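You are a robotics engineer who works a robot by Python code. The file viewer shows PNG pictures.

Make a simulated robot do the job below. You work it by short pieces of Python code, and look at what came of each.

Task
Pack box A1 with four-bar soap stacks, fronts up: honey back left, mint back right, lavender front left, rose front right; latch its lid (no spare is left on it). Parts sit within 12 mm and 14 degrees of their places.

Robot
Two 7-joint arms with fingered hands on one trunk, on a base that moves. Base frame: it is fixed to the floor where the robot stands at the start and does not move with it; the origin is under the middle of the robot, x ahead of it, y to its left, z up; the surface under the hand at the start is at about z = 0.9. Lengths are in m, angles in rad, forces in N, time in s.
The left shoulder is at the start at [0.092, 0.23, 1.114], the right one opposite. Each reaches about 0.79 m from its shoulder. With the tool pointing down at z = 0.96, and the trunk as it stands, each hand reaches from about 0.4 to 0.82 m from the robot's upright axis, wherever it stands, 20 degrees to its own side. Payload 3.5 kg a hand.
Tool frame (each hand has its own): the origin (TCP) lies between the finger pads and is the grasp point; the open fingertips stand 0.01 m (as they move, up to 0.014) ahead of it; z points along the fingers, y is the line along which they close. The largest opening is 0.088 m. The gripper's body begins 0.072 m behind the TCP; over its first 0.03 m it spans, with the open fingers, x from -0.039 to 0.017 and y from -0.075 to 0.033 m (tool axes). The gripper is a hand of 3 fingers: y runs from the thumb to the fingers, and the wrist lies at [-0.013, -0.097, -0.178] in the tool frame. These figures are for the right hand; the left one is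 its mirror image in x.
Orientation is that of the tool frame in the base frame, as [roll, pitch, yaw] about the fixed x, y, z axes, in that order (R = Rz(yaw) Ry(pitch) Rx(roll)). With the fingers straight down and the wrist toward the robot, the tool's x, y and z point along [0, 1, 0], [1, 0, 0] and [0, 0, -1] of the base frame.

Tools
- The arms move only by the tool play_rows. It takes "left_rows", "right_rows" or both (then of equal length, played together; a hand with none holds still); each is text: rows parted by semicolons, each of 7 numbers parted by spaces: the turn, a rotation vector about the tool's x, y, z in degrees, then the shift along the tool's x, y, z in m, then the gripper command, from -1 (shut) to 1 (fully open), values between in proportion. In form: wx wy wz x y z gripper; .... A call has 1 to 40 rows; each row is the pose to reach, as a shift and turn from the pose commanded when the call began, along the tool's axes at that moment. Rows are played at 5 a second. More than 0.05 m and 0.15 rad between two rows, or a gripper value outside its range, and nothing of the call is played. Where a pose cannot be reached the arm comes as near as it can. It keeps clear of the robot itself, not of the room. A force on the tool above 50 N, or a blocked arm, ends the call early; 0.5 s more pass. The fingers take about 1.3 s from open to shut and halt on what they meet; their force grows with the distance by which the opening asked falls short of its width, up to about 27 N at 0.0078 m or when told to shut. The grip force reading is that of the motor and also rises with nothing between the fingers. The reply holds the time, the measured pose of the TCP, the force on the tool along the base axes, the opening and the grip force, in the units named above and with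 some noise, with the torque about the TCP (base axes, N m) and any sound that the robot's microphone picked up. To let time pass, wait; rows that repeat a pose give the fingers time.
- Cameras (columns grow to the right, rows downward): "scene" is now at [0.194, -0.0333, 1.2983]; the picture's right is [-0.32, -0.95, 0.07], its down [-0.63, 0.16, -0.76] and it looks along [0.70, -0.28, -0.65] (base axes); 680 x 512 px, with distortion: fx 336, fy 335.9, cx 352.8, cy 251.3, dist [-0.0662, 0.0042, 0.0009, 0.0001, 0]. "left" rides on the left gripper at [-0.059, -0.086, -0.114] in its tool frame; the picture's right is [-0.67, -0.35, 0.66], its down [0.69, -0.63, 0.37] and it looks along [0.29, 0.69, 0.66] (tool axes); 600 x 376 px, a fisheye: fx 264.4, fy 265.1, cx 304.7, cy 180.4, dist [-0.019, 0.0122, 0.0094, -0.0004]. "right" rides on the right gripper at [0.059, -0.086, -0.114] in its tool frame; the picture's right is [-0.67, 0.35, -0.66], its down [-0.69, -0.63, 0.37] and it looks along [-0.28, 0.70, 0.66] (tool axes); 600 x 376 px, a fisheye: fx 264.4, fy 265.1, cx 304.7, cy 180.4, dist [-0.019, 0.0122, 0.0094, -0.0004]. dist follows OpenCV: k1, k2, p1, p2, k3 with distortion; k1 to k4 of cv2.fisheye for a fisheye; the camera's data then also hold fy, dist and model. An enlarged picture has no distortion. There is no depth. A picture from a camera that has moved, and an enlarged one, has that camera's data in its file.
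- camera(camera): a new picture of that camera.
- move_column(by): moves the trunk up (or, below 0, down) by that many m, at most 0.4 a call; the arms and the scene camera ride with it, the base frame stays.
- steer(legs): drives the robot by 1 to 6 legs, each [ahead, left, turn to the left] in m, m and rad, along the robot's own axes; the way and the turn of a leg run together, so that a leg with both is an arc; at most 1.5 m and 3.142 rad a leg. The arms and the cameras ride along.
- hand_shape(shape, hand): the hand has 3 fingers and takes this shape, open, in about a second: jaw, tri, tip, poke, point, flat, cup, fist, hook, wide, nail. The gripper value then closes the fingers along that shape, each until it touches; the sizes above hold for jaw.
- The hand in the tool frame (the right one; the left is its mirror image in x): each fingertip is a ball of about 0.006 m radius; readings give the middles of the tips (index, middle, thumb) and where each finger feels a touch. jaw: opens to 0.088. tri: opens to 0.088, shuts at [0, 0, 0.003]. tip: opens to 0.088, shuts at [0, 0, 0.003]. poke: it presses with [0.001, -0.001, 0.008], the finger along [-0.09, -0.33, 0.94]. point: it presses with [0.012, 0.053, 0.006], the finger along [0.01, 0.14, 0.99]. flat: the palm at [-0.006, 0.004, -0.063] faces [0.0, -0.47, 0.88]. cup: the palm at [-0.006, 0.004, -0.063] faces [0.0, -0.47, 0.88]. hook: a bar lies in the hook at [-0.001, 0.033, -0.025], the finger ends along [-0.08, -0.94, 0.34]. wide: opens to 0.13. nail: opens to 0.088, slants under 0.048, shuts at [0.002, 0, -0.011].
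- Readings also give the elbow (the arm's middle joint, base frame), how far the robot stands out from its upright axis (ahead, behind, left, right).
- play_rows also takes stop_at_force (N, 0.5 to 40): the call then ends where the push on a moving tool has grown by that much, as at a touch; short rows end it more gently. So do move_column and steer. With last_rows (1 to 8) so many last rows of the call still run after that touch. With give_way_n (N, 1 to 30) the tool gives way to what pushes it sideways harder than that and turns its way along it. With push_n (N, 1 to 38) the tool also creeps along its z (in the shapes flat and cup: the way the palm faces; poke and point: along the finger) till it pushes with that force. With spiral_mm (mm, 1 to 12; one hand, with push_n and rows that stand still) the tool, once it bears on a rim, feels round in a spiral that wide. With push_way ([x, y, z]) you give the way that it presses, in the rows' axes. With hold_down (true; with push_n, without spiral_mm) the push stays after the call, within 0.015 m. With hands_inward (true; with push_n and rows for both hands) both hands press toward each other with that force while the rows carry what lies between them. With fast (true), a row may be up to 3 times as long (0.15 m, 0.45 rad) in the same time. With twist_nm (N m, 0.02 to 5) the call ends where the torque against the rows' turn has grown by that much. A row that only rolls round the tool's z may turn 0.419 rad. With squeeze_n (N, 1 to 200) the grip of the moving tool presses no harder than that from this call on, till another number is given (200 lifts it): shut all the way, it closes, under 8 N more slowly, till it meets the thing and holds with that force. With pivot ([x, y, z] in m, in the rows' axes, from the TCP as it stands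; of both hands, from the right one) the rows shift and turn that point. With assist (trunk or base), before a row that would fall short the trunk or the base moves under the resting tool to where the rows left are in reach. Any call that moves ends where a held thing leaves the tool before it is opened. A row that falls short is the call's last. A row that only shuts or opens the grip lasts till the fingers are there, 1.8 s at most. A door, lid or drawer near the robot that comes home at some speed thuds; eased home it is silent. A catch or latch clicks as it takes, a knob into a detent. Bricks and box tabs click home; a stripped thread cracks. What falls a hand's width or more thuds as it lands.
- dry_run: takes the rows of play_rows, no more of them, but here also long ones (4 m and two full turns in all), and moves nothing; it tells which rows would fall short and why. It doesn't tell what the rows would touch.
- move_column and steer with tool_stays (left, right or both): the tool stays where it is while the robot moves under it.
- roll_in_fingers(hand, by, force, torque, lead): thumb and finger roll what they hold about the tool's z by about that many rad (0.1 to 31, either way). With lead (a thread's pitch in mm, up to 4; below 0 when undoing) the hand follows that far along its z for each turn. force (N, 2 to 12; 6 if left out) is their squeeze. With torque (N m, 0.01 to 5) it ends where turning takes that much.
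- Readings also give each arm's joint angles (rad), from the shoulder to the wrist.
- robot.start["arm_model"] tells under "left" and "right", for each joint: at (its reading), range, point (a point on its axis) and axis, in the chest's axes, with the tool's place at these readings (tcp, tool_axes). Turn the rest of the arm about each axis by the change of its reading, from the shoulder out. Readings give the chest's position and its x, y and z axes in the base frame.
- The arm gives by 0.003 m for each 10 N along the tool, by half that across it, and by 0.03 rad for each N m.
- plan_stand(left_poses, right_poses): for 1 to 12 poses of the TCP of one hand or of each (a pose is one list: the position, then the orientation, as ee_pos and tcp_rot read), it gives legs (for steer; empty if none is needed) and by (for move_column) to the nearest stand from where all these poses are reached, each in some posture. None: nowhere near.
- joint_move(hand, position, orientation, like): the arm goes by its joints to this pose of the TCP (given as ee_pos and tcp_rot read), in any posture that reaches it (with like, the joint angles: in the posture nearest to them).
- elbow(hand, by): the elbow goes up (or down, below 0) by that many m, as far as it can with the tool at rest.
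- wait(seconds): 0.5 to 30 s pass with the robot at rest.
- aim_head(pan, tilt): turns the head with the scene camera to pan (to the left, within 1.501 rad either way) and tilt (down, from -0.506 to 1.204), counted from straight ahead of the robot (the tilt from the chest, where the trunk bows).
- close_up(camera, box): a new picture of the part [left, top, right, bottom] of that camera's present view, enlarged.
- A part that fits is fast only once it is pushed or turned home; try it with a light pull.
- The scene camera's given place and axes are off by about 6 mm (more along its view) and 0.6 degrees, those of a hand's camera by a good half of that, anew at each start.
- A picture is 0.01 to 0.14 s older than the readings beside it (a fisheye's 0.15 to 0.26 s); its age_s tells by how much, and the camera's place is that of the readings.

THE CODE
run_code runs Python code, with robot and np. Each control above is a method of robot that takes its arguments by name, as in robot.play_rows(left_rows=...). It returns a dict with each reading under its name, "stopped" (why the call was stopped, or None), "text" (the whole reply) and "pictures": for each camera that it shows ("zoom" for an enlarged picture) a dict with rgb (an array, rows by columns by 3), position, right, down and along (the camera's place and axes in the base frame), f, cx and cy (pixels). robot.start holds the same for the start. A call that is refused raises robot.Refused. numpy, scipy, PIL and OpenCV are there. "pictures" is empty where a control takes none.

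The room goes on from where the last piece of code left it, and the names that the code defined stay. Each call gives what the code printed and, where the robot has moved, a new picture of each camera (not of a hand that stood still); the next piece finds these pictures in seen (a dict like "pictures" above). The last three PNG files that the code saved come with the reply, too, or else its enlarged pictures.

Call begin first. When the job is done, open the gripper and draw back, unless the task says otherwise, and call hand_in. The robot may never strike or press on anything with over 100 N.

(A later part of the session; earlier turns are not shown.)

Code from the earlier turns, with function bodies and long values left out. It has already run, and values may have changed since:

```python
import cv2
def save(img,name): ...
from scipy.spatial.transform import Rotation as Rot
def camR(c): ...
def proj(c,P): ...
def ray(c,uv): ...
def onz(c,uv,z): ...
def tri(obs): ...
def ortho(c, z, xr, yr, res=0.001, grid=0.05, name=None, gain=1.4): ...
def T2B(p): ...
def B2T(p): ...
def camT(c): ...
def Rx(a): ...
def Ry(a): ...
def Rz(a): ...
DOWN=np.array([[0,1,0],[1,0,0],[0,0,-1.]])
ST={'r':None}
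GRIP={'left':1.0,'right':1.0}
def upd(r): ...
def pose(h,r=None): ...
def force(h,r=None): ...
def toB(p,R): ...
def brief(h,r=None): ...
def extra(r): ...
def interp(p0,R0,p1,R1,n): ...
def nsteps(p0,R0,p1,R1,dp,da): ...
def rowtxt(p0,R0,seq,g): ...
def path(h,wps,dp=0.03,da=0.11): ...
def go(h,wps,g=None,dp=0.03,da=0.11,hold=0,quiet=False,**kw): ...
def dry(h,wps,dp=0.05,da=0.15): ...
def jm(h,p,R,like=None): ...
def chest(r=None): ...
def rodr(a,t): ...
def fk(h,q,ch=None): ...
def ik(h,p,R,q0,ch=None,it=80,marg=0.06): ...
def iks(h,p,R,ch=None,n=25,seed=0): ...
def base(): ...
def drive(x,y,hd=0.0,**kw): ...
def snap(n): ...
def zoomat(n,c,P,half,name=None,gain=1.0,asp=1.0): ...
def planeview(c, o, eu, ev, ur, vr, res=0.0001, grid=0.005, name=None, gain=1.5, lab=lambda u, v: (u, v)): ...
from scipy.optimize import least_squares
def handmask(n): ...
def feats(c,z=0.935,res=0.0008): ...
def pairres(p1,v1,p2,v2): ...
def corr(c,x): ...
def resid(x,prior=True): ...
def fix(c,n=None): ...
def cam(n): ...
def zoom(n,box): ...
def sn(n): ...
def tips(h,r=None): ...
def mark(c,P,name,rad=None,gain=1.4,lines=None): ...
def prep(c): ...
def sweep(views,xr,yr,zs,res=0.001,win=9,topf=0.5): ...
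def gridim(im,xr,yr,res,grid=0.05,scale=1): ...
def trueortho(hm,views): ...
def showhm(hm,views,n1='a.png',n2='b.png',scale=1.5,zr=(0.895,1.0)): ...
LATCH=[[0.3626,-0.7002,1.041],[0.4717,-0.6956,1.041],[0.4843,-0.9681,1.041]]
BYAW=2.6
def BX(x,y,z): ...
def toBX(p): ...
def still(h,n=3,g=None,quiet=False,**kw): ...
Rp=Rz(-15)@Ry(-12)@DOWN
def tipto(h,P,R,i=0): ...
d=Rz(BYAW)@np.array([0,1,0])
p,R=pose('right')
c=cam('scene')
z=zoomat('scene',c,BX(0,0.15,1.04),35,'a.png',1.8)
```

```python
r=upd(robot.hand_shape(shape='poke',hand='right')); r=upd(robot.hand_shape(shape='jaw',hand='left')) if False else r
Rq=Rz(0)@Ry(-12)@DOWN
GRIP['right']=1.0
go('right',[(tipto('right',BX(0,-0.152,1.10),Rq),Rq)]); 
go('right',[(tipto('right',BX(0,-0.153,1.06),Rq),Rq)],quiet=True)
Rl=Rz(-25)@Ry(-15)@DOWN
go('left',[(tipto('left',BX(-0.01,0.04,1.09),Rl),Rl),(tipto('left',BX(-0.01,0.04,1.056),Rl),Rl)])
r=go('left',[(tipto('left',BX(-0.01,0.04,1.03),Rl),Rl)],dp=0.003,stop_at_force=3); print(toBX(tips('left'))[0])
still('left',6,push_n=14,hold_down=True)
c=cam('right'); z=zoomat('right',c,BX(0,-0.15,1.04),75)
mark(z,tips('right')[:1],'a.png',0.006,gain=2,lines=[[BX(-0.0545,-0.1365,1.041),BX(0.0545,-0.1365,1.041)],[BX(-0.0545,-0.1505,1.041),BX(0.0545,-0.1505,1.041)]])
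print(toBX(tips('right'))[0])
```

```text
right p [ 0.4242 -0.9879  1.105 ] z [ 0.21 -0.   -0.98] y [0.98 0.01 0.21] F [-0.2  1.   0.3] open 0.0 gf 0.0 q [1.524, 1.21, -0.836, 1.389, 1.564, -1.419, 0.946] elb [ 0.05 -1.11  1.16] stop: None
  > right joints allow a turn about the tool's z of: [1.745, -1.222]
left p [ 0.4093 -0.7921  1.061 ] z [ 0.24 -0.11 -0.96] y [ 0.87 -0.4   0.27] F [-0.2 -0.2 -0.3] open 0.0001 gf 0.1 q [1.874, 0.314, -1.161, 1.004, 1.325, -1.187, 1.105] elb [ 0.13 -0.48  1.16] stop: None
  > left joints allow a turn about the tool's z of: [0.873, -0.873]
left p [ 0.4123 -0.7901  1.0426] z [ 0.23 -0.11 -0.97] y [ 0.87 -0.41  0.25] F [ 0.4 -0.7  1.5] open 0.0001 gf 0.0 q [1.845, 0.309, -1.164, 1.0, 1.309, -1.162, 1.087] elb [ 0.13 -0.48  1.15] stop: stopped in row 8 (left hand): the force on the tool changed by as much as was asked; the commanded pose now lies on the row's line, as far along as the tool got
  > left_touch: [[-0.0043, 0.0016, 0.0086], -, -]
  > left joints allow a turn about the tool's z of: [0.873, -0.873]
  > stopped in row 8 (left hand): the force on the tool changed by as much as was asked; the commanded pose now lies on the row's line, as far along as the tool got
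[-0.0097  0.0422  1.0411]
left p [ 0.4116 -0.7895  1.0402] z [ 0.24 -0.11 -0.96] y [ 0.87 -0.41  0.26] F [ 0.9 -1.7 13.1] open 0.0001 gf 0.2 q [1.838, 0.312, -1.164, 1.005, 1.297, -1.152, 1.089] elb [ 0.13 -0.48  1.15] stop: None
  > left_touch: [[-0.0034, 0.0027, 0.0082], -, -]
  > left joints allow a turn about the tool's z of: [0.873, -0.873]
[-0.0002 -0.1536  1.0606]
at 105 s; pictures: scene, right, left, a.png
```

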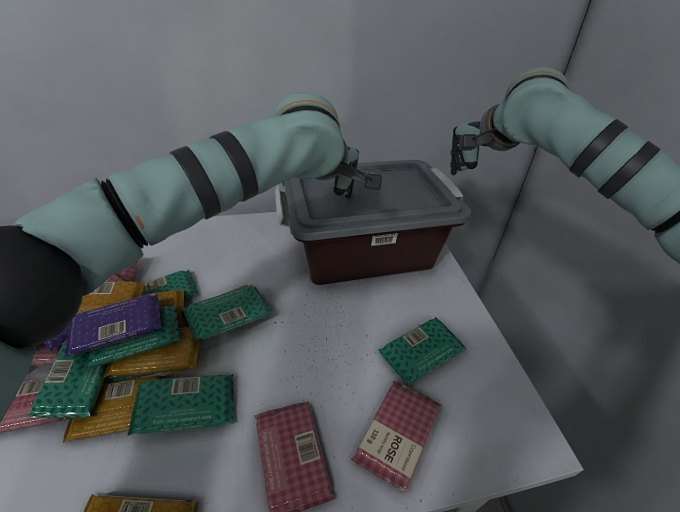

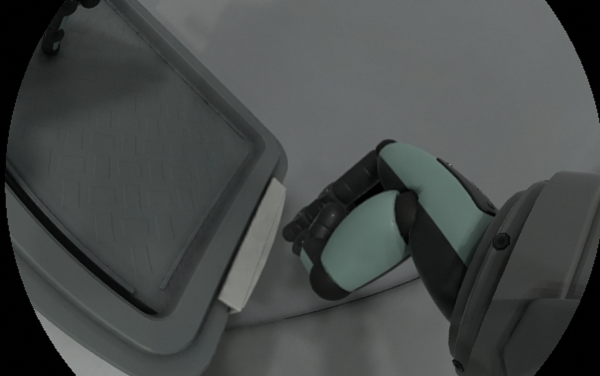

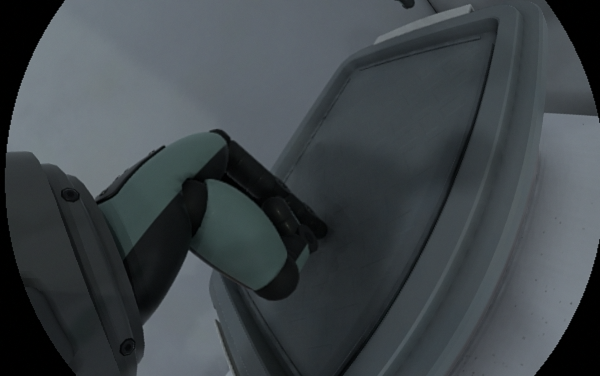

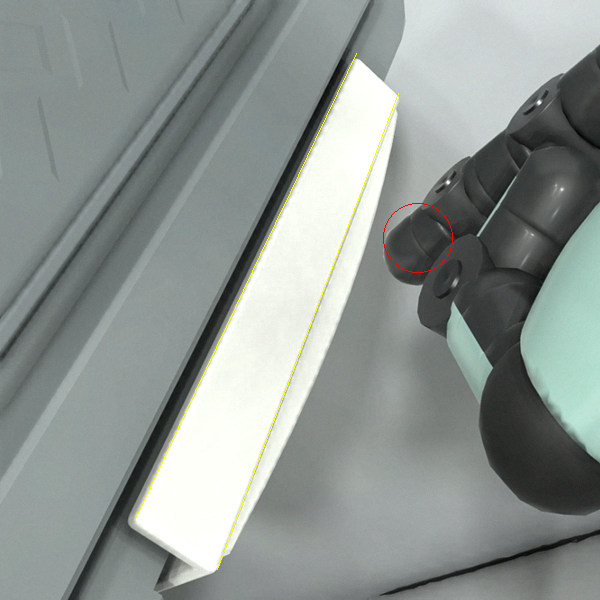

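```python
go('right',[(tipto('right',BX(0,-0.150,1.058),Rq),Rq)],quiet=True)
r=go('right',[(tipto('right',BX(0,-0.150,1.04),Rq),Rq)],dp=0.003,stop_at_force=3); print(toBX(tips('right'))[0])
p,R=pose('right')
r=go('right',[(p-d*0.001,R),(p-d*0.002,R),(p-d*0.012,R)],dp=0.001,push_n=9); print(toBX(tips('right'))[0]); brief('left')
p,R=pose('right')
go('right',[(p-d*0.02,R),(p-d*0.02+[0,0,0.06],R)],dp=0.01)
c=cam('right'); z=zoomat('right',c,BX(0,-0.15,1.04),75,'a.png',1.5)
```

```text
right p [ 0.4303 -0.986   1.0521] z [ 0.21 -0.   -0.98] y [0.98 0.01 0.21] F [-0.3 -0.   0.5] open 0.0 gf 0.2 q [1.412, 1.192, -0.846, 1.422, 1.457, -1.299, 0.953] elb [ 0.04 -1.12  1.14] stop: stopped in row 6 (right hand): the force on the tool changed by as much as was asked; the commanded pose now lies on the row's line, as far along as the tool got
  > left_touch: [[-0.0039, 0.0043, 0.0085], -, -]
  > right_touch: [[0.0038, 0.0022, 0.0091], -, -]
  > right joints allow a turn about the tool's z of: [1.745, -1.222]
  > stopped in row 6 (right hand): the force on the tool changed by as much as was asked; the commanded pose now lies on the row's line, as far along as the tool got
[ 0.0007 -0.1492  1.0487]
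right p [ 0.4264 -1.0006  1.0319] z [ 0.21 -0.   -0.98] y [0.98 0.01 0.21] F [ 1.1 -1.2  0.3] open 0.0 gf 0.0 q [1.354, 1.213, -0.84, 1.429, 1.436, -1.237, 0.918] elb [ 0.04 -1.12  1.12] stop: None
  > left_touch: [[-0.0031, 0.0068, 0.0083], -, -]
  > right_touch: [[0.0059, 0.0001, 0.0042], -, -]
  > right joints allow a turn about the tool's z of: [1.92, -1.222]
[-0.0038 -0.1646  1.0298]
left p [ 0.4097 -0.7888  1.0399] z [ 0.24 -0.12 -0.96] y [ 0.87 -0.41  0.26] F [-3.8  0.4 15.3] open 0.0001 gf 0.1 q [1.836, 0.312, -1.166, 1.007, 1.295, -1.15, 1.089] elb [ 0.13 -0.48  1.15] stop: None
right p [ 0.4282 -1.02    1.0913] z [ 0.21 -0.   -0.98] y [0.98 0.01 0.21] F [-0.5 -1.  -0.8] open 0.0 gf 0.1 q [1.463, 1.227, -0.803, 1.328, 1.567, -1.349, 0.827] elb [ 0.04 -1.12  1.15] stop: None
  > left_touch: [[-0.0029, 0.0071, 0.0088], -, -]
  > right joints allow a turn about the tool's z of: [1.745, -1.047]
at 113 s; pictures: scene, right, a.png
```

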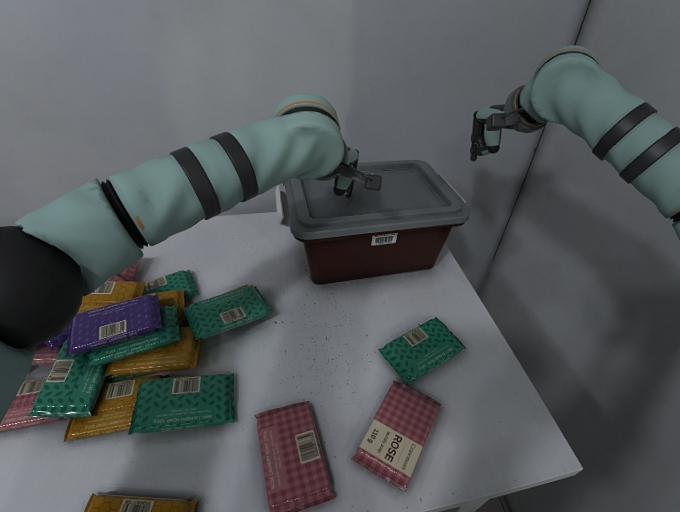

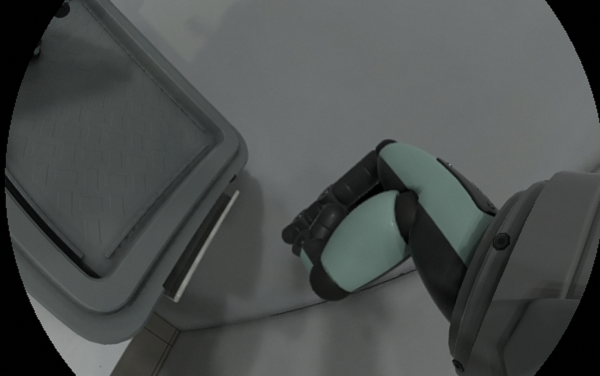

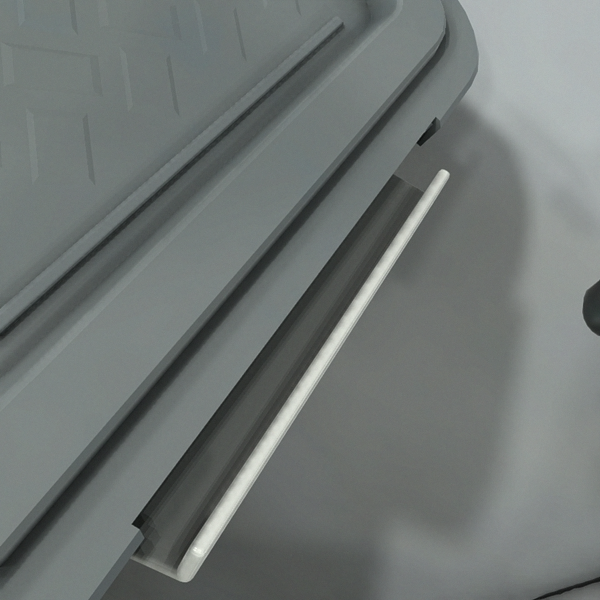

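```python
p,R=pose('left'); go('left',[(p+[0,0,0.07],R)],dp=0.015,quiet=True)
go('left',[([0.25,-0.45,1.18],Rz(-20)@Ry(-10)@DOWN)],quiet=True)
go('right',[([0.30,-0.98,1.2],Rz(10)@Ry(-10)@DOWN)],quiet=True)
upd(robot.hand_shape(shape='jaw',hand='left')); upd(robot.hand_shape(shape='jaw',hand='right')); GRIP['left']=GRIP['right']=1.0
brief('left'); brief('right')
upd(robot.aim_head(pan=-0.1,tilt=0.85))
c=cam('scene')
def barview(c,ctr,yaw,name=None,res=0.00025,gain=1.5,grid=0.01,R=None):
    R=Rz(yaw) if R is None else R
    return planeview(c,ctr,R[:,0],R[:,1],(-0.075,0.075),(-0.05,0.05),res=res,grid=grid,name=name,gain=gain)
zR2=zoomat('scene',c,[0.07,-0.665,0.92],75); barview(zR2,[0.07,-0.665,0.92],180,'a.png')
zM1=zoomat('scene',c,[0.175,-0.86,0.92],65); barview(zM1,[0.175,-0.86,0.92],-70,'b.png')
zR1=zoomat('scene',c,[0.07,-0.795,0.92],75); barview(zR1,[0.07,-0.795,0.92],-45,'c.png')
```

```text
left p [ 0.248  -0.4481  1.1776] z [ 0.17 -0.06 -0.98] y [ 0.93 -0.33  0.18] F [-0.1  0.5 -0.6] open 0.0796 gf 0.1 q [1.745, 1.501, -0.874, 1.979, 2.019, -1.525, 1.096] elb [-0.03 -0.18  1.22] stop: None
right p [ 0.3015 -0.9822  1.2004] z [ 0.17  0.03 -0.98] y [0.97 0.17 0.17] F [-0.2 -0.8  1.1] open 0.0811 gf 0.1 q [1.62, 1.494, -0.721, 1.686, 2.009, -1.676, 0.979] elb [-0.02 -1.15  1.2 ] stop: None
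at 126 s; pictures: scene, right, left, a.png, b.png, c.png
```

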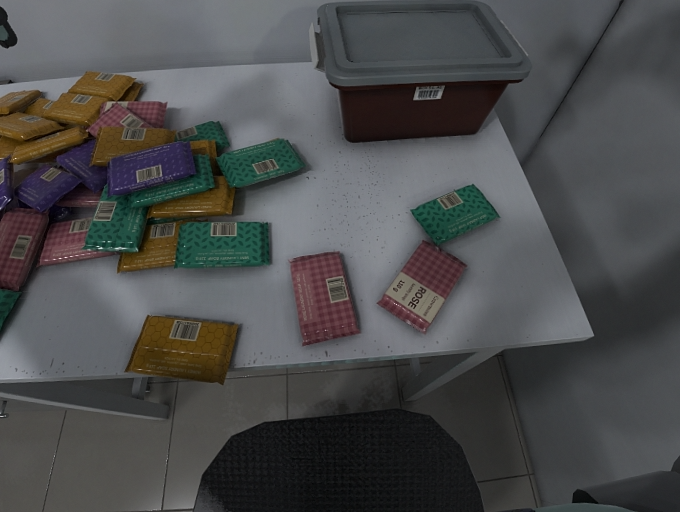

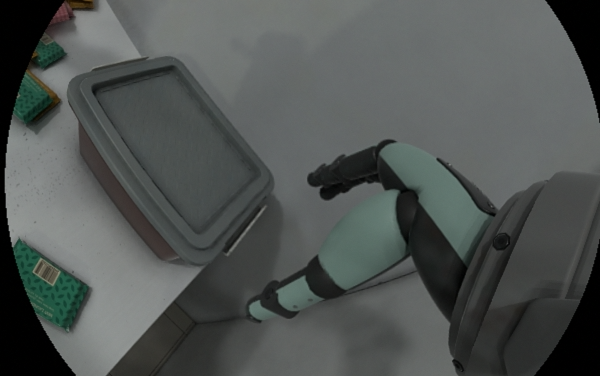

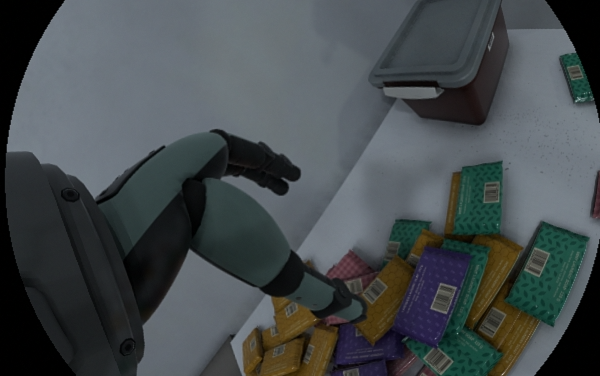

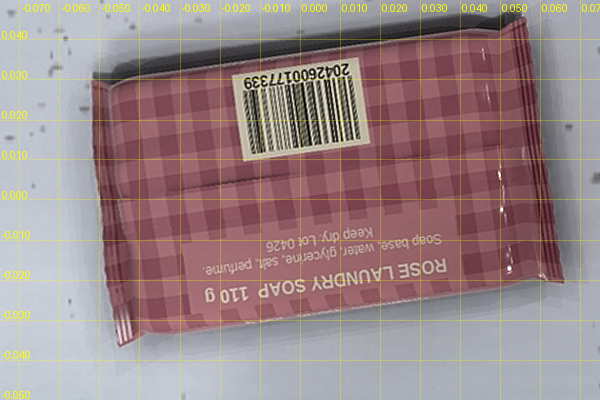

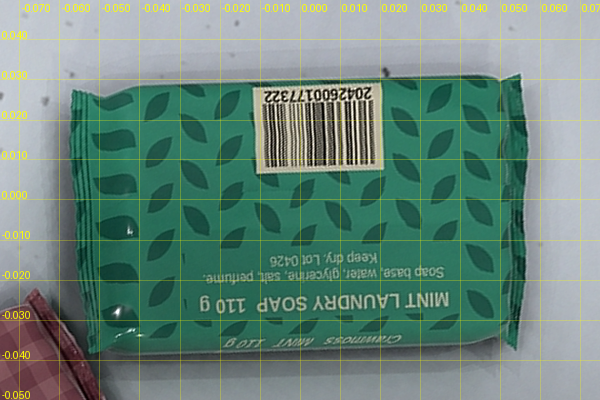

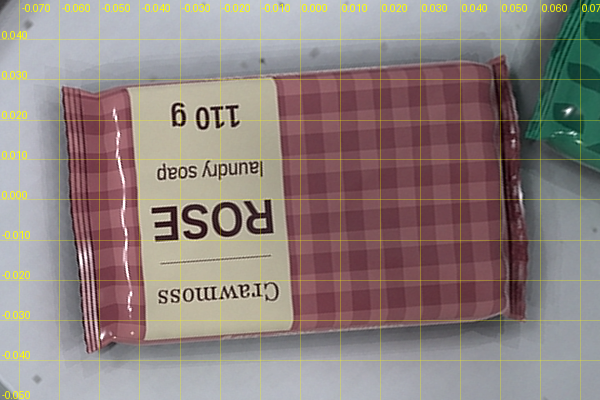

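```python
ZT=0.901; HT=0.0097
TRES=0.00025; TU,TV=0.050,0.031
def rect(c,ctr,R,tu=TU,tv=TV,res=TRES,mask=False):
    us=np.arange(-tu,tu,res)+res/2; vs=np.arange(tv,-tv,-res)-res/2
    V,U=np.meshgrid(vs,us,indexing='ij'); P=np.asarray(ctr)+U[...,None]*R[:,0]+V[...,None]*R[:,1]
    uv=proj(c,P).astype(np.float32); im=cv2.remap(c['rgb'],uv[...,0],uv[...,1],cv2.INTER_CUBIC)
    return (im,uv) if mask else im
def from_corners(c,ctr,yaw,px):
    R=Rz(yaw); P=np.array([np.array(ctr)+R[:,0]*(-0.075+a*0.00025)+R[:,1]*(0.05-b*0.00025) for a,b in px])
    Q=onz(c,proj(c,P),ZT+HT); u=(Q[1]-Q[0])+(Q[2]-Q[3]); 
    print('len',np.linalg.norm(u)/2,'wid',np.linalg.norm((Q[0]-Q[3])+(Q[1]-Q[2]))/2,Q.mean(0),np.degrees(np.arctan2(u[1],u[0])))
    return Q.mean(0)+[0,0,HT],np.degrees(np.arctan2(u[1],u[0]))
TPL={}
pR2,aR2=from_corners(zR2,[0.07,-0.665,0.92],180,[(93,82),(527,22),(565,283),(118,347)])
pM1,aM1=from_corners(zM1,[0.175,-0.86,0.92],-70,[(71,91),(523,75),(516,349),(89,353)])
pR1,aR1=from_corners(zR1,[0.07,-0.795,0.92],-45,[(62,88),(510,58),(525,317),(87,353)])
TPL['rose_b']=rect(zR2,pR2,Rz(aR2+180)); TPL['mint_b']=rect(zM1,pM1,Rz(aM1+180)); TPL['rose_f']=rect(zR1,pR1,Rz(aR1+180))
def stack(ims,name,gain=1.5,axis=0): save(np.clip(np.concatenate(ims,axis)*float(gain),0,255),name)
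stack([TPL['rose_b'],TPL['mint_b'],TPL['rose_f']],'a.png')
zH1=zoomat('scene',c,[0.02,-0.505,0.92],75); barview(zH1,[0.02,-0.505,0.92],-100,'b.png')
```

```text
len 0.11395435006297228 wid 0.0678540185456491 [ 0.0674 -0.6687  0.9107] -171.9896892235695
len 0.11262117554044966 wid 0.06866755270273642 [ 0.1775 -0.8658  0.9107] -68.69436524344054
len 0.11380282642017225 wid 0.0673108819829661 [ 0.0726 -0.7977  0.9107] -40.739433634905296
at 128 s; pictures: a.png, b.png
```

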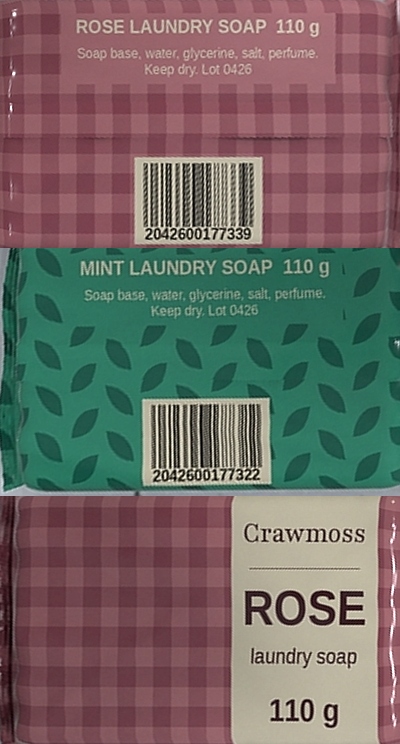

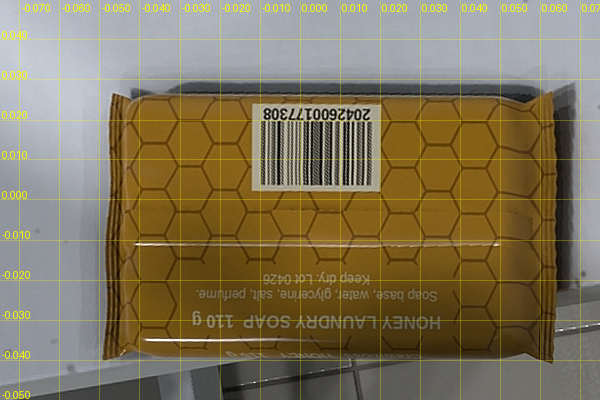

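```python
pH1,aH1=from_corners(zH1,[0.02,-0.505,0.92],-100,[(112,95),(553,93),(552,362),(105,359)])
TPL['honey_b']=rect(zH1,pH1,Rz(aH1+180))
SIFT=cv2.SIFT_create(2500,contrastThreshold=0.012)
def g8(im):
    g=cv2.cvtColor(im,cv2.COLOR_RGB2GRAY).astype(np.float32); g=np.log(g+8); g=g-cv2.GaussianBlur(g,(0,0),25)
    return np.clip(128+g*130,0,255).astype(np.uint8)
TF={}
def tfeat(k):
    if k not in TF or TF[k][3] is not TPL[k]:
        kp,de=SIFT.detectAndCompute(cv2.GaussianBlur(g8(TPL[k]),(0,0),1.0),None); pt=np.array([q.pt for q in kp])
        TF[k]=(np.stack([-TU+(pt[:,0]+.5)*TRES,TV-(pt[:,1]+.5)*TRES,0*pt[:,0]],1),de,np.array([q.angle for q in kp]),TPL[k])
    return TF[k]
def matches(k,c,p,R,marg,amax):
    U,de,an,_=tfeat(k); im,uv=rect(c,p,R,TU+marg,TV+marg,mask=True)
    kp,d2=SIFT.detectAndCompute(cv2.GaussianBlur(g8(im),(0,0),0.8),None)
    if d2 is None or len(kp)<5: return None
    pt=np.array([q.pt for q in kp]); a2=np.array([q.angle for q in kp])
    V=np.stack([-TU-marg+(pt[:,0]+.5)*TRES,TV+marg-(pt[:,1]+.5)*TRES,0*pt[:,0]],1)
    ok=(np.linalg.norm(U[:,None]-V[None],axis=2)<marg*1.2)&(np.abs((an[:,None]-a2[None]+180)%360-180)<amax)
    D=np.sqrt(np.maximum((de**2).sum(1)[:,None]+(d2**2).sum(1)[None]-2*de@d2.T,0)); D[~ok]=1e4
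    j=D.argmin(1); Ds=np.sort(D,1); g=(Ds[:,0]<0.85*Ds[:,1])&(Ds[:,0]<300)
    if g.sum()<6: return None
    H,inl=cv2.estimateAffine2D(U[g,:2]*1000,V[j[g],:2]*1000,method=cv2.RANSAC,ransacReprojThreshold=1.2 if marg>0.01 else 0.8,maxIters=5000)
    if H is None or inl.sum()<7 or not(0.6<np.linalg.det(H[:,:2])<1.6): return None
    inl=inl[:,0]>0
    return U[g][inl], ray(c,proj(c,p+V[j[g]][inl]@R.T))
def fit(k,views,p,R,marg=0.03,name=None,flat=False,quiet=False):
    p=np.array(p,float); R=np.array(R,float); ns=[]; rms=None
    for mg,am in ((marg,45),(0.008,25),(0.003,20)):
        ms=[matches(k,c,p,R,mg,am) for c in views]; ns=[0 if m is None else len(m[0]) for m in ms]
        if sum(ns)==0: print('no match',k); return None
        def f(x):
            RR=R@Rot.from_rotvec(x[3:]).as_matrix(); o=[]
            for c,m in zip(views,ms):
                if m is None: continue
                W=p+x[:3]+m[0]@RR.T-c['position']; o.append((np.cross(W,m[1])/0.0004).ravel()/max(1,np.sqrt(len(W)/40)))
            o.append(x/np.array([.03,.03,.03,.3,.3,.5]))
            if flat: o.append(RR[:2,2]/0.002)
            return np.concatenate(o)
        s=least_squares(f,np.zeros(6),loss='soft_l1',x_scale=[.01]*3+[.1]*3); p=p+s.x[:3]; R=R@Rot.from_rotvec(s.x[3:]).as_matrix(); rms=np.sqrt(np.mean(s.fun**2))*0.4
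    if not quiet: print(k,'face',p,'yaw %.1f'%np.degrees(np.arctan2(R[1,0],R[0,0])),'n',R[:,2].round(3),'matches',ns,'rms mm %.2f'%rms)
    if name:
        ims=[]
        for c in views:
            im=np.ascontiguousarray(np.clip(rect(c,p,R,0.075,0.05,0.0004)*1.5,0,255).astype(np.uint8))
            cv2.rectangle(im,(int((0.075-0.0565)/0.0004),int((0.05-0.0325)/0.0004)),(int((0.075+0.0565)/0.0004),int((0.05+0.0325)/0.0004)),(255,255,0),1); ims.append(im)
        stack(ims,name,1.0,1)
    return p,R
go('right',[([0.17,-0.86,1.08],Rz(20)@Ry(10)@DOWN)])
cr=cam('right'); cs=cam('scene')
for k,p0,a in (('rose_b',pR2,aR2),('mint_b',pM1,aM1),('rose_f',pR1,aR1),('honey_b',pH1,aH1)):
    print(proj(cr,p0))
    vs=[zoomat('scene',cs,p0,75),zoomat('right',cr,p0,80)]
    fit(k,vs,p0,Rz(a+180),name=k+'.png')
```

```text
len 0.11373358736898567 wid 0.06827700849054656 [ 0.0146 -0.5071  0.9107] -100.06298323949481
right p [ 0.165  -0.8617  1.0797] z [-0.16 -0.06 -0.99] y [ 0.93  0.34 -0.17] F [-0.8 -0.3 -0.5] open 0.0821 gf 0.1 q [1.641, 1.461, -0.878, 2.22, 2.224, -1.777, 1.412] elb [-0.01 -1.15  1.2 ] stop: None
  > right joints allow a turn about the tool's z of: [1.745, -1.222]
[ 71.5967 124.4514]
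rose_b face [ 0.0694 -0.6683  0.9165] yaw 7.9 n [-0.017 -0.     1.   ] matches [841, 100] rms mm 0.10
[227.6741 242.1312]
mint_b face [ 0.1812 -0.8681  0.9155] yaw 111.2 n [-0.017  0.011  1.   ] matches [574, 496] rms mm 0.07
[117.0248 231.9113]
rose_f face [ 0.0747 -0.7988  0.9162] yaw 139.2 n [-0.014  0.009  1.   ] matches [636, 472] rms mm 0.08
[14.051  33.7941]
honey_b face [ 0.0164 -0.504   0.9143] yaw 80.1 n [-0.025 -0.013  1.   ] matches [776, 35] rms mm 0.08
at 142 s; pictures: scene, right, mint_b.png, rose_f.png, honey_b.png
```

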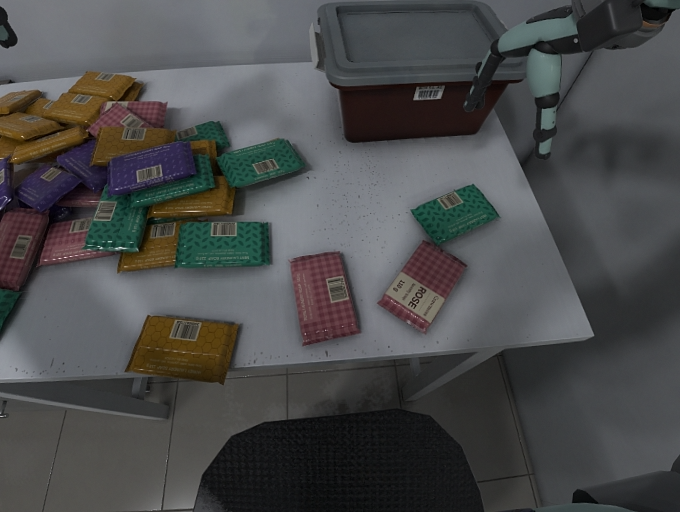

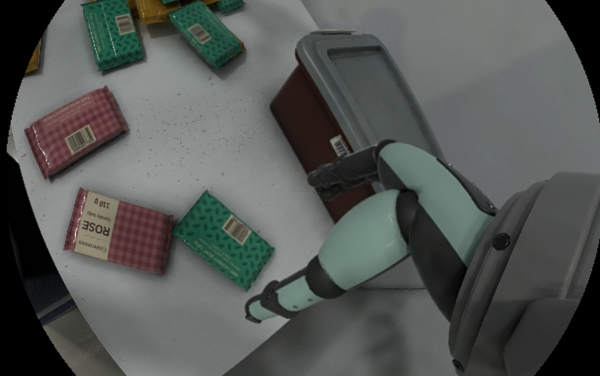

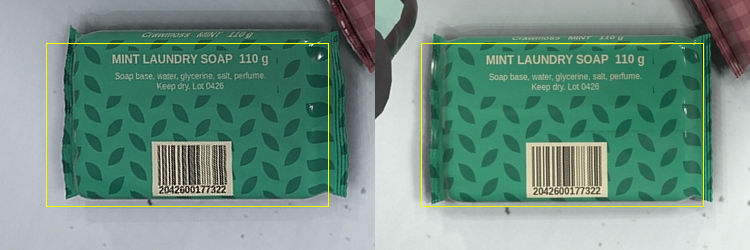

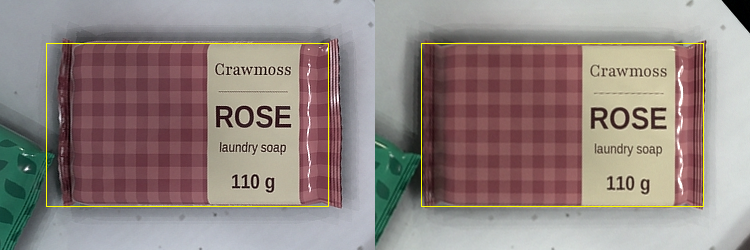

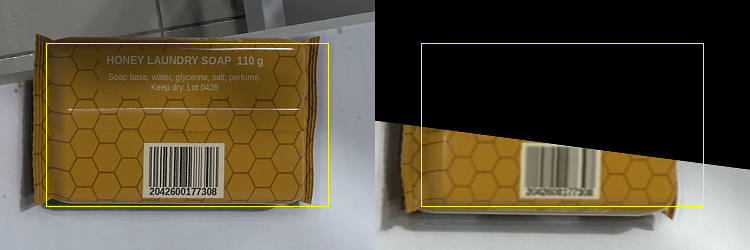

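```python
Rd=Rz(20)@DOWN
go('right',[([0.17,-0.75,1.0],Rd)],g=-0.5,quiet=True,hold=2)
go('right',[([0.17,-0.75,0.925],Rd)],quiet=True)
r=go('right',[([0.17,-0.75,0.90],Rd)],dp=0.002,stop_at_force=2.5); print(tips('right'))
r=still('right',4,push_n=3); print(tips('right'))
go('right',[([0.17,-0.75,0.96],Rd)],quiet=True)
Rd=Rz(50)@DOWN
go('right',[([0.072,-0.797,0.96],Rd),([0.072,-0.797,0.94],Rd)],quiet=True)
r=go('right',[([0.072,-0.797,0.915],Rd)],dp=0.002,stop_at_force=2.5); print(tips('right'))
r=still('right',4,push_n=3); print(tips('right'))
go('right',[([0.085,-0.797,1.0],Rd)],g=-0.5,quiet=True)
```

```text
right p [ 0.1697 -0.7467  0.9116] z [ 0.  0. -1.] y [0.94 0.34 0.  ] F [ 0.7 -0.4  1.3] open 0.0223 gf 0.1 q [1.388, 1.009, -1.173, 2.374, 1.354, -1.702, 1.873] elb [ 0.08 -1.08  1.09] stop: stopped in row 10 (right hand): the force on the tool changed by as much as was asked; the commanded pose now lies on the row's line, as far along as the tool got
  > right_touch: [[0.0074, 0.0179, 0.0101], [-0.0055, 0.0149, 0.0102], [0.0028, -0.0192, 0.0103]]
  > right joints allow a turn about the tool's z of: [0.698, -2.618]
  > stopped in row 10 (right hand): the force on the tool changed by as much as was asked; the commanded pose now lies on the row's line, as far along as the tool got
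[[ 0.1838 -0.7364  0.9082]
 [ 0.1881 -0.7495  0.909 ]
 [ 0.153  -0.7529  0.9092]]
right p [ 0.169  -0.7475  0.9098] z [-0. -0. -1.] y [ 0.94  0.34 -0.  ] F [ 1.  -0.6  3.2] open 0.0223 gf 0.1 q [1.389, 1.007, -1.175, 2.374, 1.356, -1.705, 1.874] elb [ 0.08 -1.08  1.09] stop: None
  > right_touch: [[0.0081, 0.0179, 0.0102], [-0.0059, 0.0152, 0.0093], [0.0028, -0.0207, 0.0111]]
  > right joints allow a turn about the tool's z of: [0.698, -2.618]
[[ 0.1831 -0.7372  0.9064]
 [ 0.1874 -0.7503  0.9072]
 [ 0.1524 -0.7535  0.9069]]
right p [ 0.1257 -0.7757  0.9566] z [ 0.01  0.01 -1.  ] y [0.83 0.55 0.01] F [-0.3  0.2 -0.3] open 0.0227 gf 0.1 q [0.846, 0.637, -0.344, 2.522, 1.874, -2.513, 1.686] elb [ 0.03 -1.04  0.93] stop: stopped in row 5 (right hand): the arm was blocked (forearm on something outside); the commanded pose is now the measured one
  > right joints allow a turn about the tool's z of: [0.0, -2.094]
  > the right forearm leant on something, up to 56 N
  > hardest press of base, trunk or arm so far: 56 N
  > stops so far: 1
  > stopped in row 5 (right hand): the arm was blocked (forearm on something outside); the commanded pose is now the measured one
[[ 0.1371 -0.7624  0.9534]
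 [ 0.1442 -0.7741  0.9542]
 [ 0.1109 -0.7853  0.9535]]
right p [ 0.1264 -0.7745  0.9593] z [ 0.01  0.   -1.  ] y [0.83 0.55 0.01] F [ 0.   1.2 -0.6] open 0.0227 gf 0.1 q [0.85, 0.641, -0.34, 2.522, 1.881, -2.51, 1.686] elb [ 0.03 -1.04  0.93] stop: None
  > right hand out of reach, approached as far as the arm can: row 1 (row 1: joint 4 at its end (1 is at the shoulder); short by 0.0 m and 0.0 rad)
  > right joints allow a turn about the tool's z of: [0.0, -2.094]
  > the right forearm leant on something, up to 23 N
  > hardest press of base, trunk or arm so far: 56 N
  > stops so far: 1
[[ 0.1378 -0.7612  0.9561]
 [ 0.145  -0.7729  0.9569]
 [ 0.1117 -0.7842  0.9562]]
at 157 s; hardest press of base, trunk or arm so far: 56 N; pictures: scene, right
```

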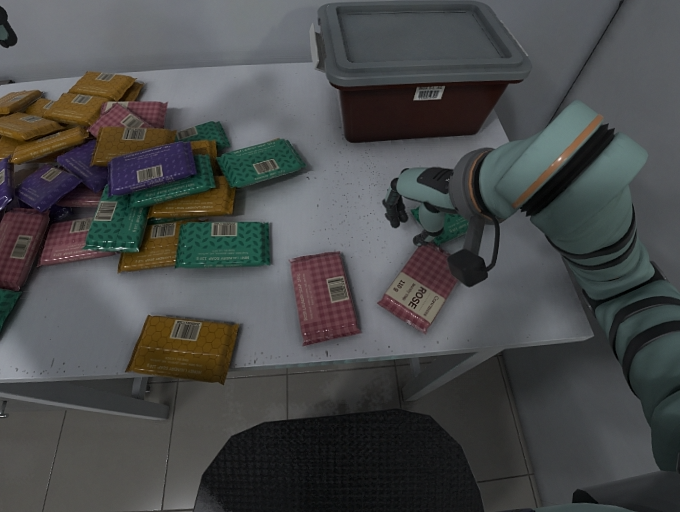

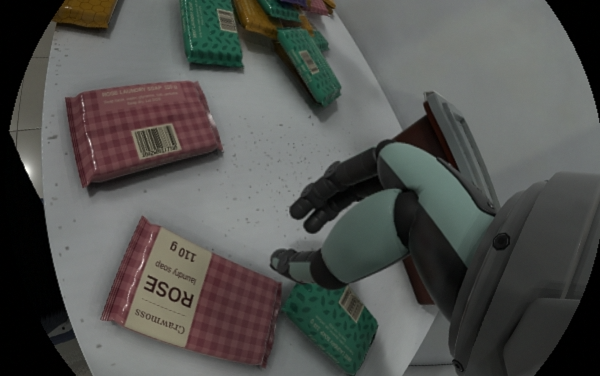

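```python
print(ST['r']['text'])
print(fk('right',ST['r']['right_joint angles'])[2])
```

```text
time_s: 156.3
left_ee_pos: [0.6088, -0.2172, 1.1773]
left_tcp_rot: [2.961, 0.004, 1.065]
left_contact_force: [-0.6, 1.0, -0.5]
left_wrist_torque: [0.03, -0.01, 0.0]
left_opening: 0.0796
left_grasp_force: 0.1
left_shape: jaw
left_fingertips: [[-0.0052, 0.0484, 0.0017], [0.0097, 0.05, 0.0028], [-0.0006, -0.0493, 0.0008]]
left_joint angles: [1.745, 1.499, -0.874, 1.977, 2.021, -1.525, 1.096]
left_elbow: [0.3768, 0.0861, 1.2178]
right_ee_pos: [0.4351, -0.5209, 0.9593]
right_tcp_rot: [3.129, 0.003, 1.995]
right_contact_force: [0.3, 0.3, 0.2]
right_wrist_torque: [-0.03, -0.03, -0.02]
right_opening: 0.0227
right_grasp_force: 0.0
right_shape: jaw
right_fingertips: [[0.0048, 0.0168, 0.0034], [-0.0089, 0.0163, 0.0026], [0.0001, -0.0177, 0.0029]]
right_joint angles: [0.85, 0.641, -0.342, 2.524, 1.88, -2.51, 1.686]
right_elbow: [0.2956, -0.7689, 0.9334]
right hand out of reach, approached as far as the arm can: row 1 (row 1: joint 4 at its end (1 is at the shoulder); short by 0.022 m and 0.087 rad)
right joints allow a turn about the tool's z of: [0.0, -2.094]
trunk travel left (down, up): [-0.191, 0.264]
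robot x, y, heading: [0.0719, -0.3531, -0.152]
stands out: [0.571, 0.262, 0.548, 0.449]
chest position: [0.1013, -0.3583, 1.1107]
chest axes: [[0.9707, -0.1513, -0.1869], [0.1539, 0.9881, -0.0005], [0.1848, -0.0283, 0.9824]]
head pan, tilt: [-0.101, 0.852]
hardest press of base, trunk or arm so far: 56 N
stops so far: 1
[[-0.1916 -0.8394  1.1049]
 [-0.1752 -0.9046  1.1086]
 [-0.1203 -0.9498  1.0529]
 [ 0.0307 -1.0408  0.9338]
 [ 0.0556 -0.9739  0.9978]
 [ 0.0474 -0.8387  1.1374]
 [ 0.0756 -0.8202  1.0939]]
at 157 s; hardest press of base, trunk or arm so far: 56 N; pictures: none, as the robot has not moved
```

```python
class Stop(Exception): pass
def check(r,allow=False):
    t=r['text']
    bad=('leant' in t) or ('out of reach' in t) or (r['stopped'] and not (allow and 'as much as was asked' in r['stopped']))
    if bad:
        for h in ('left','right'): brief(h)
        extra(r); raise Stop()
def extra(r):
    keys=('time_s','left_','right_','trunk travel','robot x','stands out','chest ','head pan','hardest','stops so far')
    for l in r['text'].split('\n'):
        if ((not l.startswith(keys)) or 'touch' in l) and 'joints allow' not in l and not l.startswith('stopped'): print('  >',l)
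def brief(h,r=None):
    r=r or ST['r']; p,R=pose(h,r)
    print(h,'p',p,'z',R[:,2].round(2),'y',R[:,1].round(2),'F',force(h,r).round(1),'open',r[h+'_opening'],'gf',r[h+'_grasp_force'],'q',np.round(r[h+'_joint angles'],2),'elb',B2T(r[h+'_elbow']).round(2),('STOP '+r['stopped'][:90]) if r['stopped'] else '')
r=upd(robot.move_column(by=0.10)); brief('right'); extra(r)
p,R=pose('right')
r=go('right',[(p+[0.05,0,0.04],R)],dp=0.02)
r=upd(robot.elbow(hand='right',by=0.2)); brief('right'); extra(r); print(chest())
```

```text
right p [ 0.1284 -0.7742  1.0583] z [ 0.01 -0.   -1.  ] y [0.83 0.55 0.01] F [-1.2  0.1  0.9] open 0.0227 gf 0.0 q [ 1.13  1.1  -0.87  2.41  1.52 -1.6   1.42] elb [ 0.01 -1.12  1.19] 
right p [ 0.1775 -0.7739  1.0987] z [ 0.01 -0.   -1.  ] y [0.83 0.55 0.01] F [0.2 0.  0.7] open 0.0227 gf 0.1 q [ 1.24  1.08 -0.84  2.21  1.66 -1.59  1.27] elb [ 0.02 -1.11  1.21] 
right p [ 0.1776 -0.7735  1.0988] z [ 0.01  0.   -1.  ] y [0.83 0.55 0.01] F [-0.6  0.6 -0.2] open 0.0227 gf 0.1 q [ 2.26  1.17 -2.1   2.22  1.47 -0.68  1.28] elb [-0.02 -1.06  1.41] 
(array([-0.2636, -0.6676,  1.2159]), array([[ 0.9972, -0.0077,  0.0751],
       [ 0.0076,  1.    ,  0.0012],
       [-0.0751, -0.0006,  0.9972]]))
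at 164 s; hardest press of base, trunk or arm so far: 56 N; pictures: scene, right, left
```

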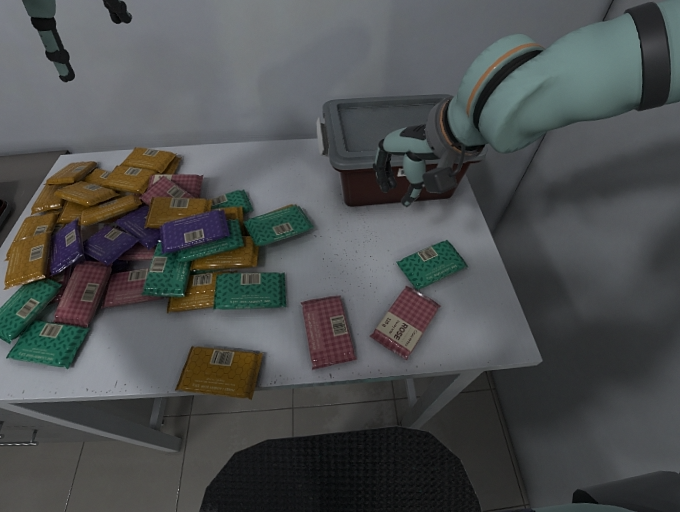

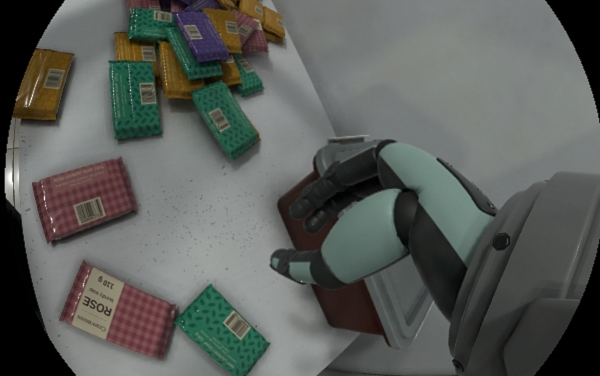

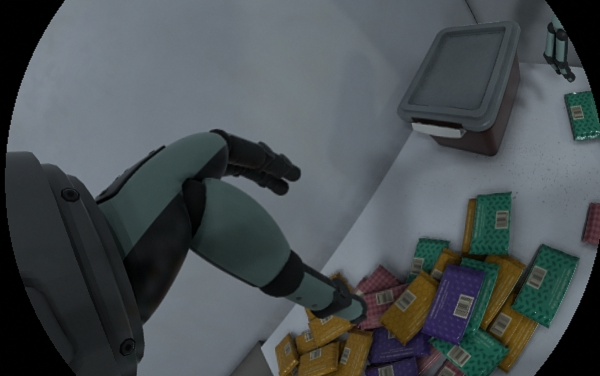

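```python
def armcheck(h,q,ch=None):
    p,R,pts,_=fk(h,q,ch); w=[]
    seg=np.concatenate([np.linspace(pts[2],pts[3],4),np.linspace(pts[3],pts[4],3),np.linspace(pts[4],pts[5],5)])
    over=(seg[:,0]>-0.08)&(seg[:,1]>-1.08)
    if over.any() and seg[over,2].min()<1.045: w.append('low arm %.3f'%seg[over,2].min())
    b=toBX(seg); inb=(np.abs(b[:,0])<0.15)&(np.abs(b[:,1])<0.21)
    if inb.any() and seg[inb,2].min()<1.085: w.append('near box %.3f'%seg[inb,2].min())
    if seg[:,1].min()<-1.22: w.append('wall %.3f'%seg[:,1].min())
    if q[3]>2.40: w.append('q4 %.2f'%q[3])
    return w
def simpath(h,seq,q=None,ch=None):
    q=np.array(ST['r'][h+'_joint angles'] if q is None else q,float); W=[]
    for k,(p,R) in enumerate(seq):
        q,e=ik(h,p,R,q,ch,it=40,marg=0.02); w=armcheck(h,q,ch)
        if e>0.004: w.append('ik %.3f'%e)
        if w: W.append((k,w))
    return q,W
def go(h,wps,g=None,dp=0.03,da=0.11,hold=0,quiet=True,force_ok=False,chunk=12,**kw):
    seq=path(h,wps,dp,da)
    if not force_ok:
        q,W=simpath(h,path(h,wps,0.04,0.15))
        if W: print('PLAN WARN',h,W[:2],W[-1:],q.round(2)); raise Stop()
    if g is not None: GRIP[h]=g
    seq+=[seq[-1]]*hold
    if 'stop_at_force' in kw or 'push_n' in kw: chunk=40
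    while seq:
        n=chunk if len(seq)>chunk+4 or len(seq)>40 else len(seq)
        p0,R0=pose(h); part,seq=seq[:n],seq[n:]; rows={h+'_rows':rowtxt(p0,R0,part,GRIP[h])}
        t=robot.dry_run(**rows)['text']
        if 'every row is in reach' not in t: print('DRY',t); raise Stop()
        r=upd(robot.play_rows(**rows,**kw)); check(r,allow='stop_at_force' in kw)
        if r['stopped']: break
        w=armcheck(h,r[h+'_joint angles'])
        if w and not force_ok: brief(h); print('ARM WARN',w); raise Stop()
    if not quiet: brief(h); extra(r)
    return r
def chest_at(x,y,dz=0):
    cp,cR=chest(); b=base(); return cp+[x-b[0],y-b[1],dz],cR
def showik(h,p,R,ch=None,q0=None):
    q,e=ik(h,np.asarray(p,float),R,q0 if q0 is not None else [1.7,1.0,-1.3,1.7,1.6,-1.3,1.0],ch)
    print(h,np.round(p,2),'q',q.round(2),'e %.3f'%e,'elb',fk(h,q,ch)[2][3].round(2),armcheck(h,q,ch)); return q
ch=chest_at(-0.30,-0.72)
showik('left',[0.073,-0.798,0.912],Rz(-131)@DOWN,ch,[1.7,1.0,-1.3,1.7,1.6,-1.3,-1.0])
showik('left',[0.18,-0.867,0.912],Rz(21)@DOWN,ch,[1.7,0.5,-1.3,1.3,1.6,-1.3,2.0])
showik('right',[0.18,-0.867,0.912],Rz(21)@DOWN,ch)
ch=chest_at(-0.23,-0.62)
showik('left',[0.46,-0.57,0.912],DOWN,ch)
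showik('right',BX(0.035,0.04,0.92),DOWN,ch); showik('right',BX(0.035,-0.07,0.92),DOWN,ch); showik('right',BX(-0.035,0.04,0.92),Ry(15)@DOWN,ch)
HR=np.array([[0,1,0],[0,0,1],[1,0,0.]]); HL=np.array([[0,1,0],[0,0,-1],[-1,0,0.]]); print(np.linalg.det(HR),np.linalg.det(HL))
for tilt in (-30,0,30):
    showik('right',[0.2,-0.62,1.15],Ry(tilt)@HR,ch); showik('left',[0.2,-0.62,1.18],Ry(tilt)@HL,ch)
```

```text
left [ 0.07 -0.8   0.91] q [ 1.36  0.36 -1.38  1.39  2.3  -1.28 -0.84] e 0.000 elb [ 0.04 -0.47  1.15] []
left [ 0.18 -0.87  0.91] q [ 1.67 -0.12 -1.67  0.99  1.56 -1.66  2.46] e 0.000 elb [ 0.01 -0.63  1.19] []
right [ 0.18 -0.87  0.91] q [ 1.2   1.07 -1.44  1.99  0.97 -1.04  1.44] e 0.000 elb [-0.03 -1.16  1.19] []
left [ 0.46 -0.57  0.91] q [ 1.45  0.16 -1.39  0.44  1.36 -0.94  1.02] e 0.000 elb [ 0.11 -0.44  1.16] []
right [ 0.46 -0.79  0.92] q [ 1.36  0.61 -1.4   0.91  1.34 -0.93  1.06] e 0.000 elb [ 0.11 -0.93  1.17] []
right [ 0.46 -0.9   0.92] q [ 1.29  0.77 -1.34  0.85  1.49 -0.83  0.73] e 0.000 elb [ 0.09 -0.98  1.17] []
right [ 0.39 -0.8   0.92] q [ 1.4   0.73 -1.45  1.12  1.64 -1.18  1.12] e 0.000 elb [ 0.11 -0.96  1.19] []
1.0 1.0
right [ 0.2  -0.62  1.15] q [ 0.5   0.67 -0.58  2.12  0.71 -0.08  1.33] e 0.000 elb [-0.04 -1.02  1.  ] ['low arm 1.003']
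left [ 0.2  -0.62  1.18] q [ 0.55  0.63 -0.55  2.15  0.73 -0.21  1.4 ] e 0.000 elb [-0.03 -0.23  1.  ] ['low arm 1.004']
right [ 0.2  -0.62  1.15] q [ 0.6   0.78 -0.61  2.26  0.6  -0.56  2.26] e 0.000 elb [-0.02 -1.04  1.04] ['low arm 1.038']
left [ 0.2  -0.62  1.18] q [ 0.72  0.8  -0.63  2.27  0.63 -0.63  2.37] e 0.000 elb [-0.   -0.2   1.06] []
right [ 0.2  -0.62  1.15] q [ 1.01  1.07 -0.93  2.29  0.84 -0.65  2.93] e 0.000 elb [ 0.02 -1.07  1.16] []
left [ 0.2  -0.62  1.18] q [ 1.12  1.07 -0.93  2.28  0.95 -0.68  2.94] e 0.000 elb [ 0.03 -0.17  1.18] []
at 164 s; hardest press of base, trunk or arm so far: 56 N; pictures: none, as the robot has not moved
```

```python
ch=chest_at(-0.25,-0.62)
def track(h,p0,R0,q0,p1,R1,ch):
    q=np.array(q0); worst=0; zs=[]
    for p,R in interp(np.array(p0),R0,np.array(p1),R1,8):
        q,e=ik(h,p,R,q,ch,it=30); worst=max(worst,e); zs.append(fk(h,q,ch)[2][3][2])
    return q,worst,min(zs)
pL0=[0.25,-0.45,1.12]; pR0=[0.30,-0.80,1.15]
qL0,_=ik('left',np.array(pL0),DOWN,[1.7,1.0,-1.3,1.7,1.6,-1.3,1.0],ch); qR0,_=ik('right',np.array(pR0),DOWN,[1.7,1.0,-1.3,1.7,1.6,-1.3,1.0],ch)
print(qL0,qR0)
for x,z in ((0.24,1.2),(0.32,1.2),(0.28,1.28)):
  for c_ in (-30,-10,10,30,50):
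    Q=Ry(c_); 
    qr,er,zr=track('right',pR0,DOWN,qR0,[x,-0.62,z],Q@HR,ch)
    print(x,z,c_,qr.round(2),'%.3f'%er,'elbz %.2f'%zr)
```

```text
[ 1.7199  1.1911 -1.4044  2.0215  1.6452 -1.4936  1.7301] [ 1.7333  1.1682 -1.3729  1.8009  1.7179 -1.4678  1.5267]
0.24 1.2 -30 [ 0.75  0.74 -0.62  1.95  0.54 -0.06  1.68] 0.000 elbz 1.06
0.24 1.2 -10 [ 0.81  0.81 -0.64  2.05  0.63 -0.36  2.12] 0.000 elbz 1.08
0.24 1.2 10 [ 0.99  0.96 -0.79  2.08  0.81 -0.52  2.52] 0.000 elbz 1.14
0.24 1.2 30 [ 1.27  1.1  -1.04  2.07  1.14 -0.51  2.72] 0.000 elbz 1.22
0.24 1.2 50 [ 1.53  1.15 -1.27  1.99  1.74 -0.5   2.57] 0.000 elbz 1.28
0.32 1.2 -30 [ 1.12  0.84 -1.03  1.6   1.04  0.35  1.24] 0.000 elbz 1.15
0.32 1.2 -10 [ 1.02  0.8  -0.8   1.69  1.1  -0.12  1.62] 0.000 elbz 1.12
0.32 1.2 10 [ 1.15  0.89 -0.91  1.74  1.18 -0.32  2.07] 0.000 elbz 1.16
0.32 1.2 30 [ 1.39  0.99 -1.16  1.71  1.63 -0.38  2.15] 0.000 elbz 1.23
0.32 1.2 50 [ 1.49  0.98 -1.2   1.62  2.1  -0.62  2.17] 0.000 elbz 1.25
0.28 1.28 -30 [ 1.01  0.8  -0.65  1.83  0.9  -0.1   1.55] 0.000 elbz 1.12
0.28 1.28 -10 [ 1.08  0.87 -0.68  1.9   0.9  -0.37  2.07] 0.000 elbz 1.15
0.28 1.28 10 [ 1.31  1.03 -0.91  1.91  1.12 -0.45  2.41] 0.000 elbz 1.22
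0.28 1.28 30 [ 1.57  1.12 -1.16  1.86  1.63 -0.47  2.4 ] 0.000 elbz 1.29
0.28 1.28 50 [ 1.67  1.1  -1.22  1.75  2.14 -0.69  2.36] 0.000 elbz 1.31
at 164 s; hardest press of base, trunk or arm so far: 56 N; pictures: none, as the robot has not moved
```

```python
go('right',[([0.24,-0.85,1.14],Rz(21)@DOWN)],g=1.0)
drive(-0.33,-0.665)
go('right',[([0.17,-0.85,1.07],Rz(21)@Ry(8)@DOWN)],quiet=False)
c=cam('right'); va={'mint':zoomat('right',c,pM1,85),'rosef':zoomat('right',c,pR1,85),'rose':zoomat('right',c,pR2,70)}
go('right',[([0.16,-0.76,1.07],Rz(21)@Ry(8)@DOWN)],quiet=False)
c=cam('right'); vb={'mint':zoomat('right',c,pM1,85),'rosef':zoomat('right',c,pR1,85),'rose':zoomat('right',c,pR2,85)}
F={}
F['M1']=fit('mint_b',[va['mint'],vb['mint']],pM1,Rz(aM1+180),name='a.png')
F['R1']=fit('rose_f',[va['rosef'],vb['rosef']],pR1,Rz(aR1+180),name='b.png')
F['R2']=fit('rose_b',[va['rose'],vb['rose']],pR2,Rz(aR2+180),name='c.png')
```

```text
base [-0.3306 -0.6674  0.0063] None [0.566, 0.252, 0.54, 0.5]
right p [ 0.1726 -0.8478  1.0706] z [-0.13 -0.05 -0.99] y [ 0.93  0.35 -0.14] F [0.6 0.7 1.2] open 0.0825 gf 0.0 q [ 2.15  1.16 -2.15  1.92  1.81 -0.76  0.99] elb [-0.08 -1.07  1.39] 
right p [ 0.1606 -0.7628  1.0667] z [-0.13 -0.05 -0.99] y [ 0.92  0.36 -0.14] F [-0.5 -0.2  0.3] open 0.0825 gf 0.0 q [ 2.19  0.93 -2.13  1.91  1.75 -0.75  1.26] elb [-0.05 -1.    1.41] 
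mint_b face [ 0.1807 -0.8666  0.9189] yaw 111.2 n [-0.028  0.006  1.   ] matches [452, 217] rms mm 0.09
rose_f face [ 0.0749 -0.7976  0.9188] yaw 139.2 n [-0.004  0.018  1.   ] matches [311, 457] rms mm 0.07
rose_b face [ 0.0699 -0.6673  0.9179] yaw 8.0 n [-0.003 -0.028  1.   ] matches [82, 247] rms mm 0.12
at 176 s; hardest press of base, trunk or arm so far: 56 N; pictures: scene, right, left, a.png, b.png, c.png
```

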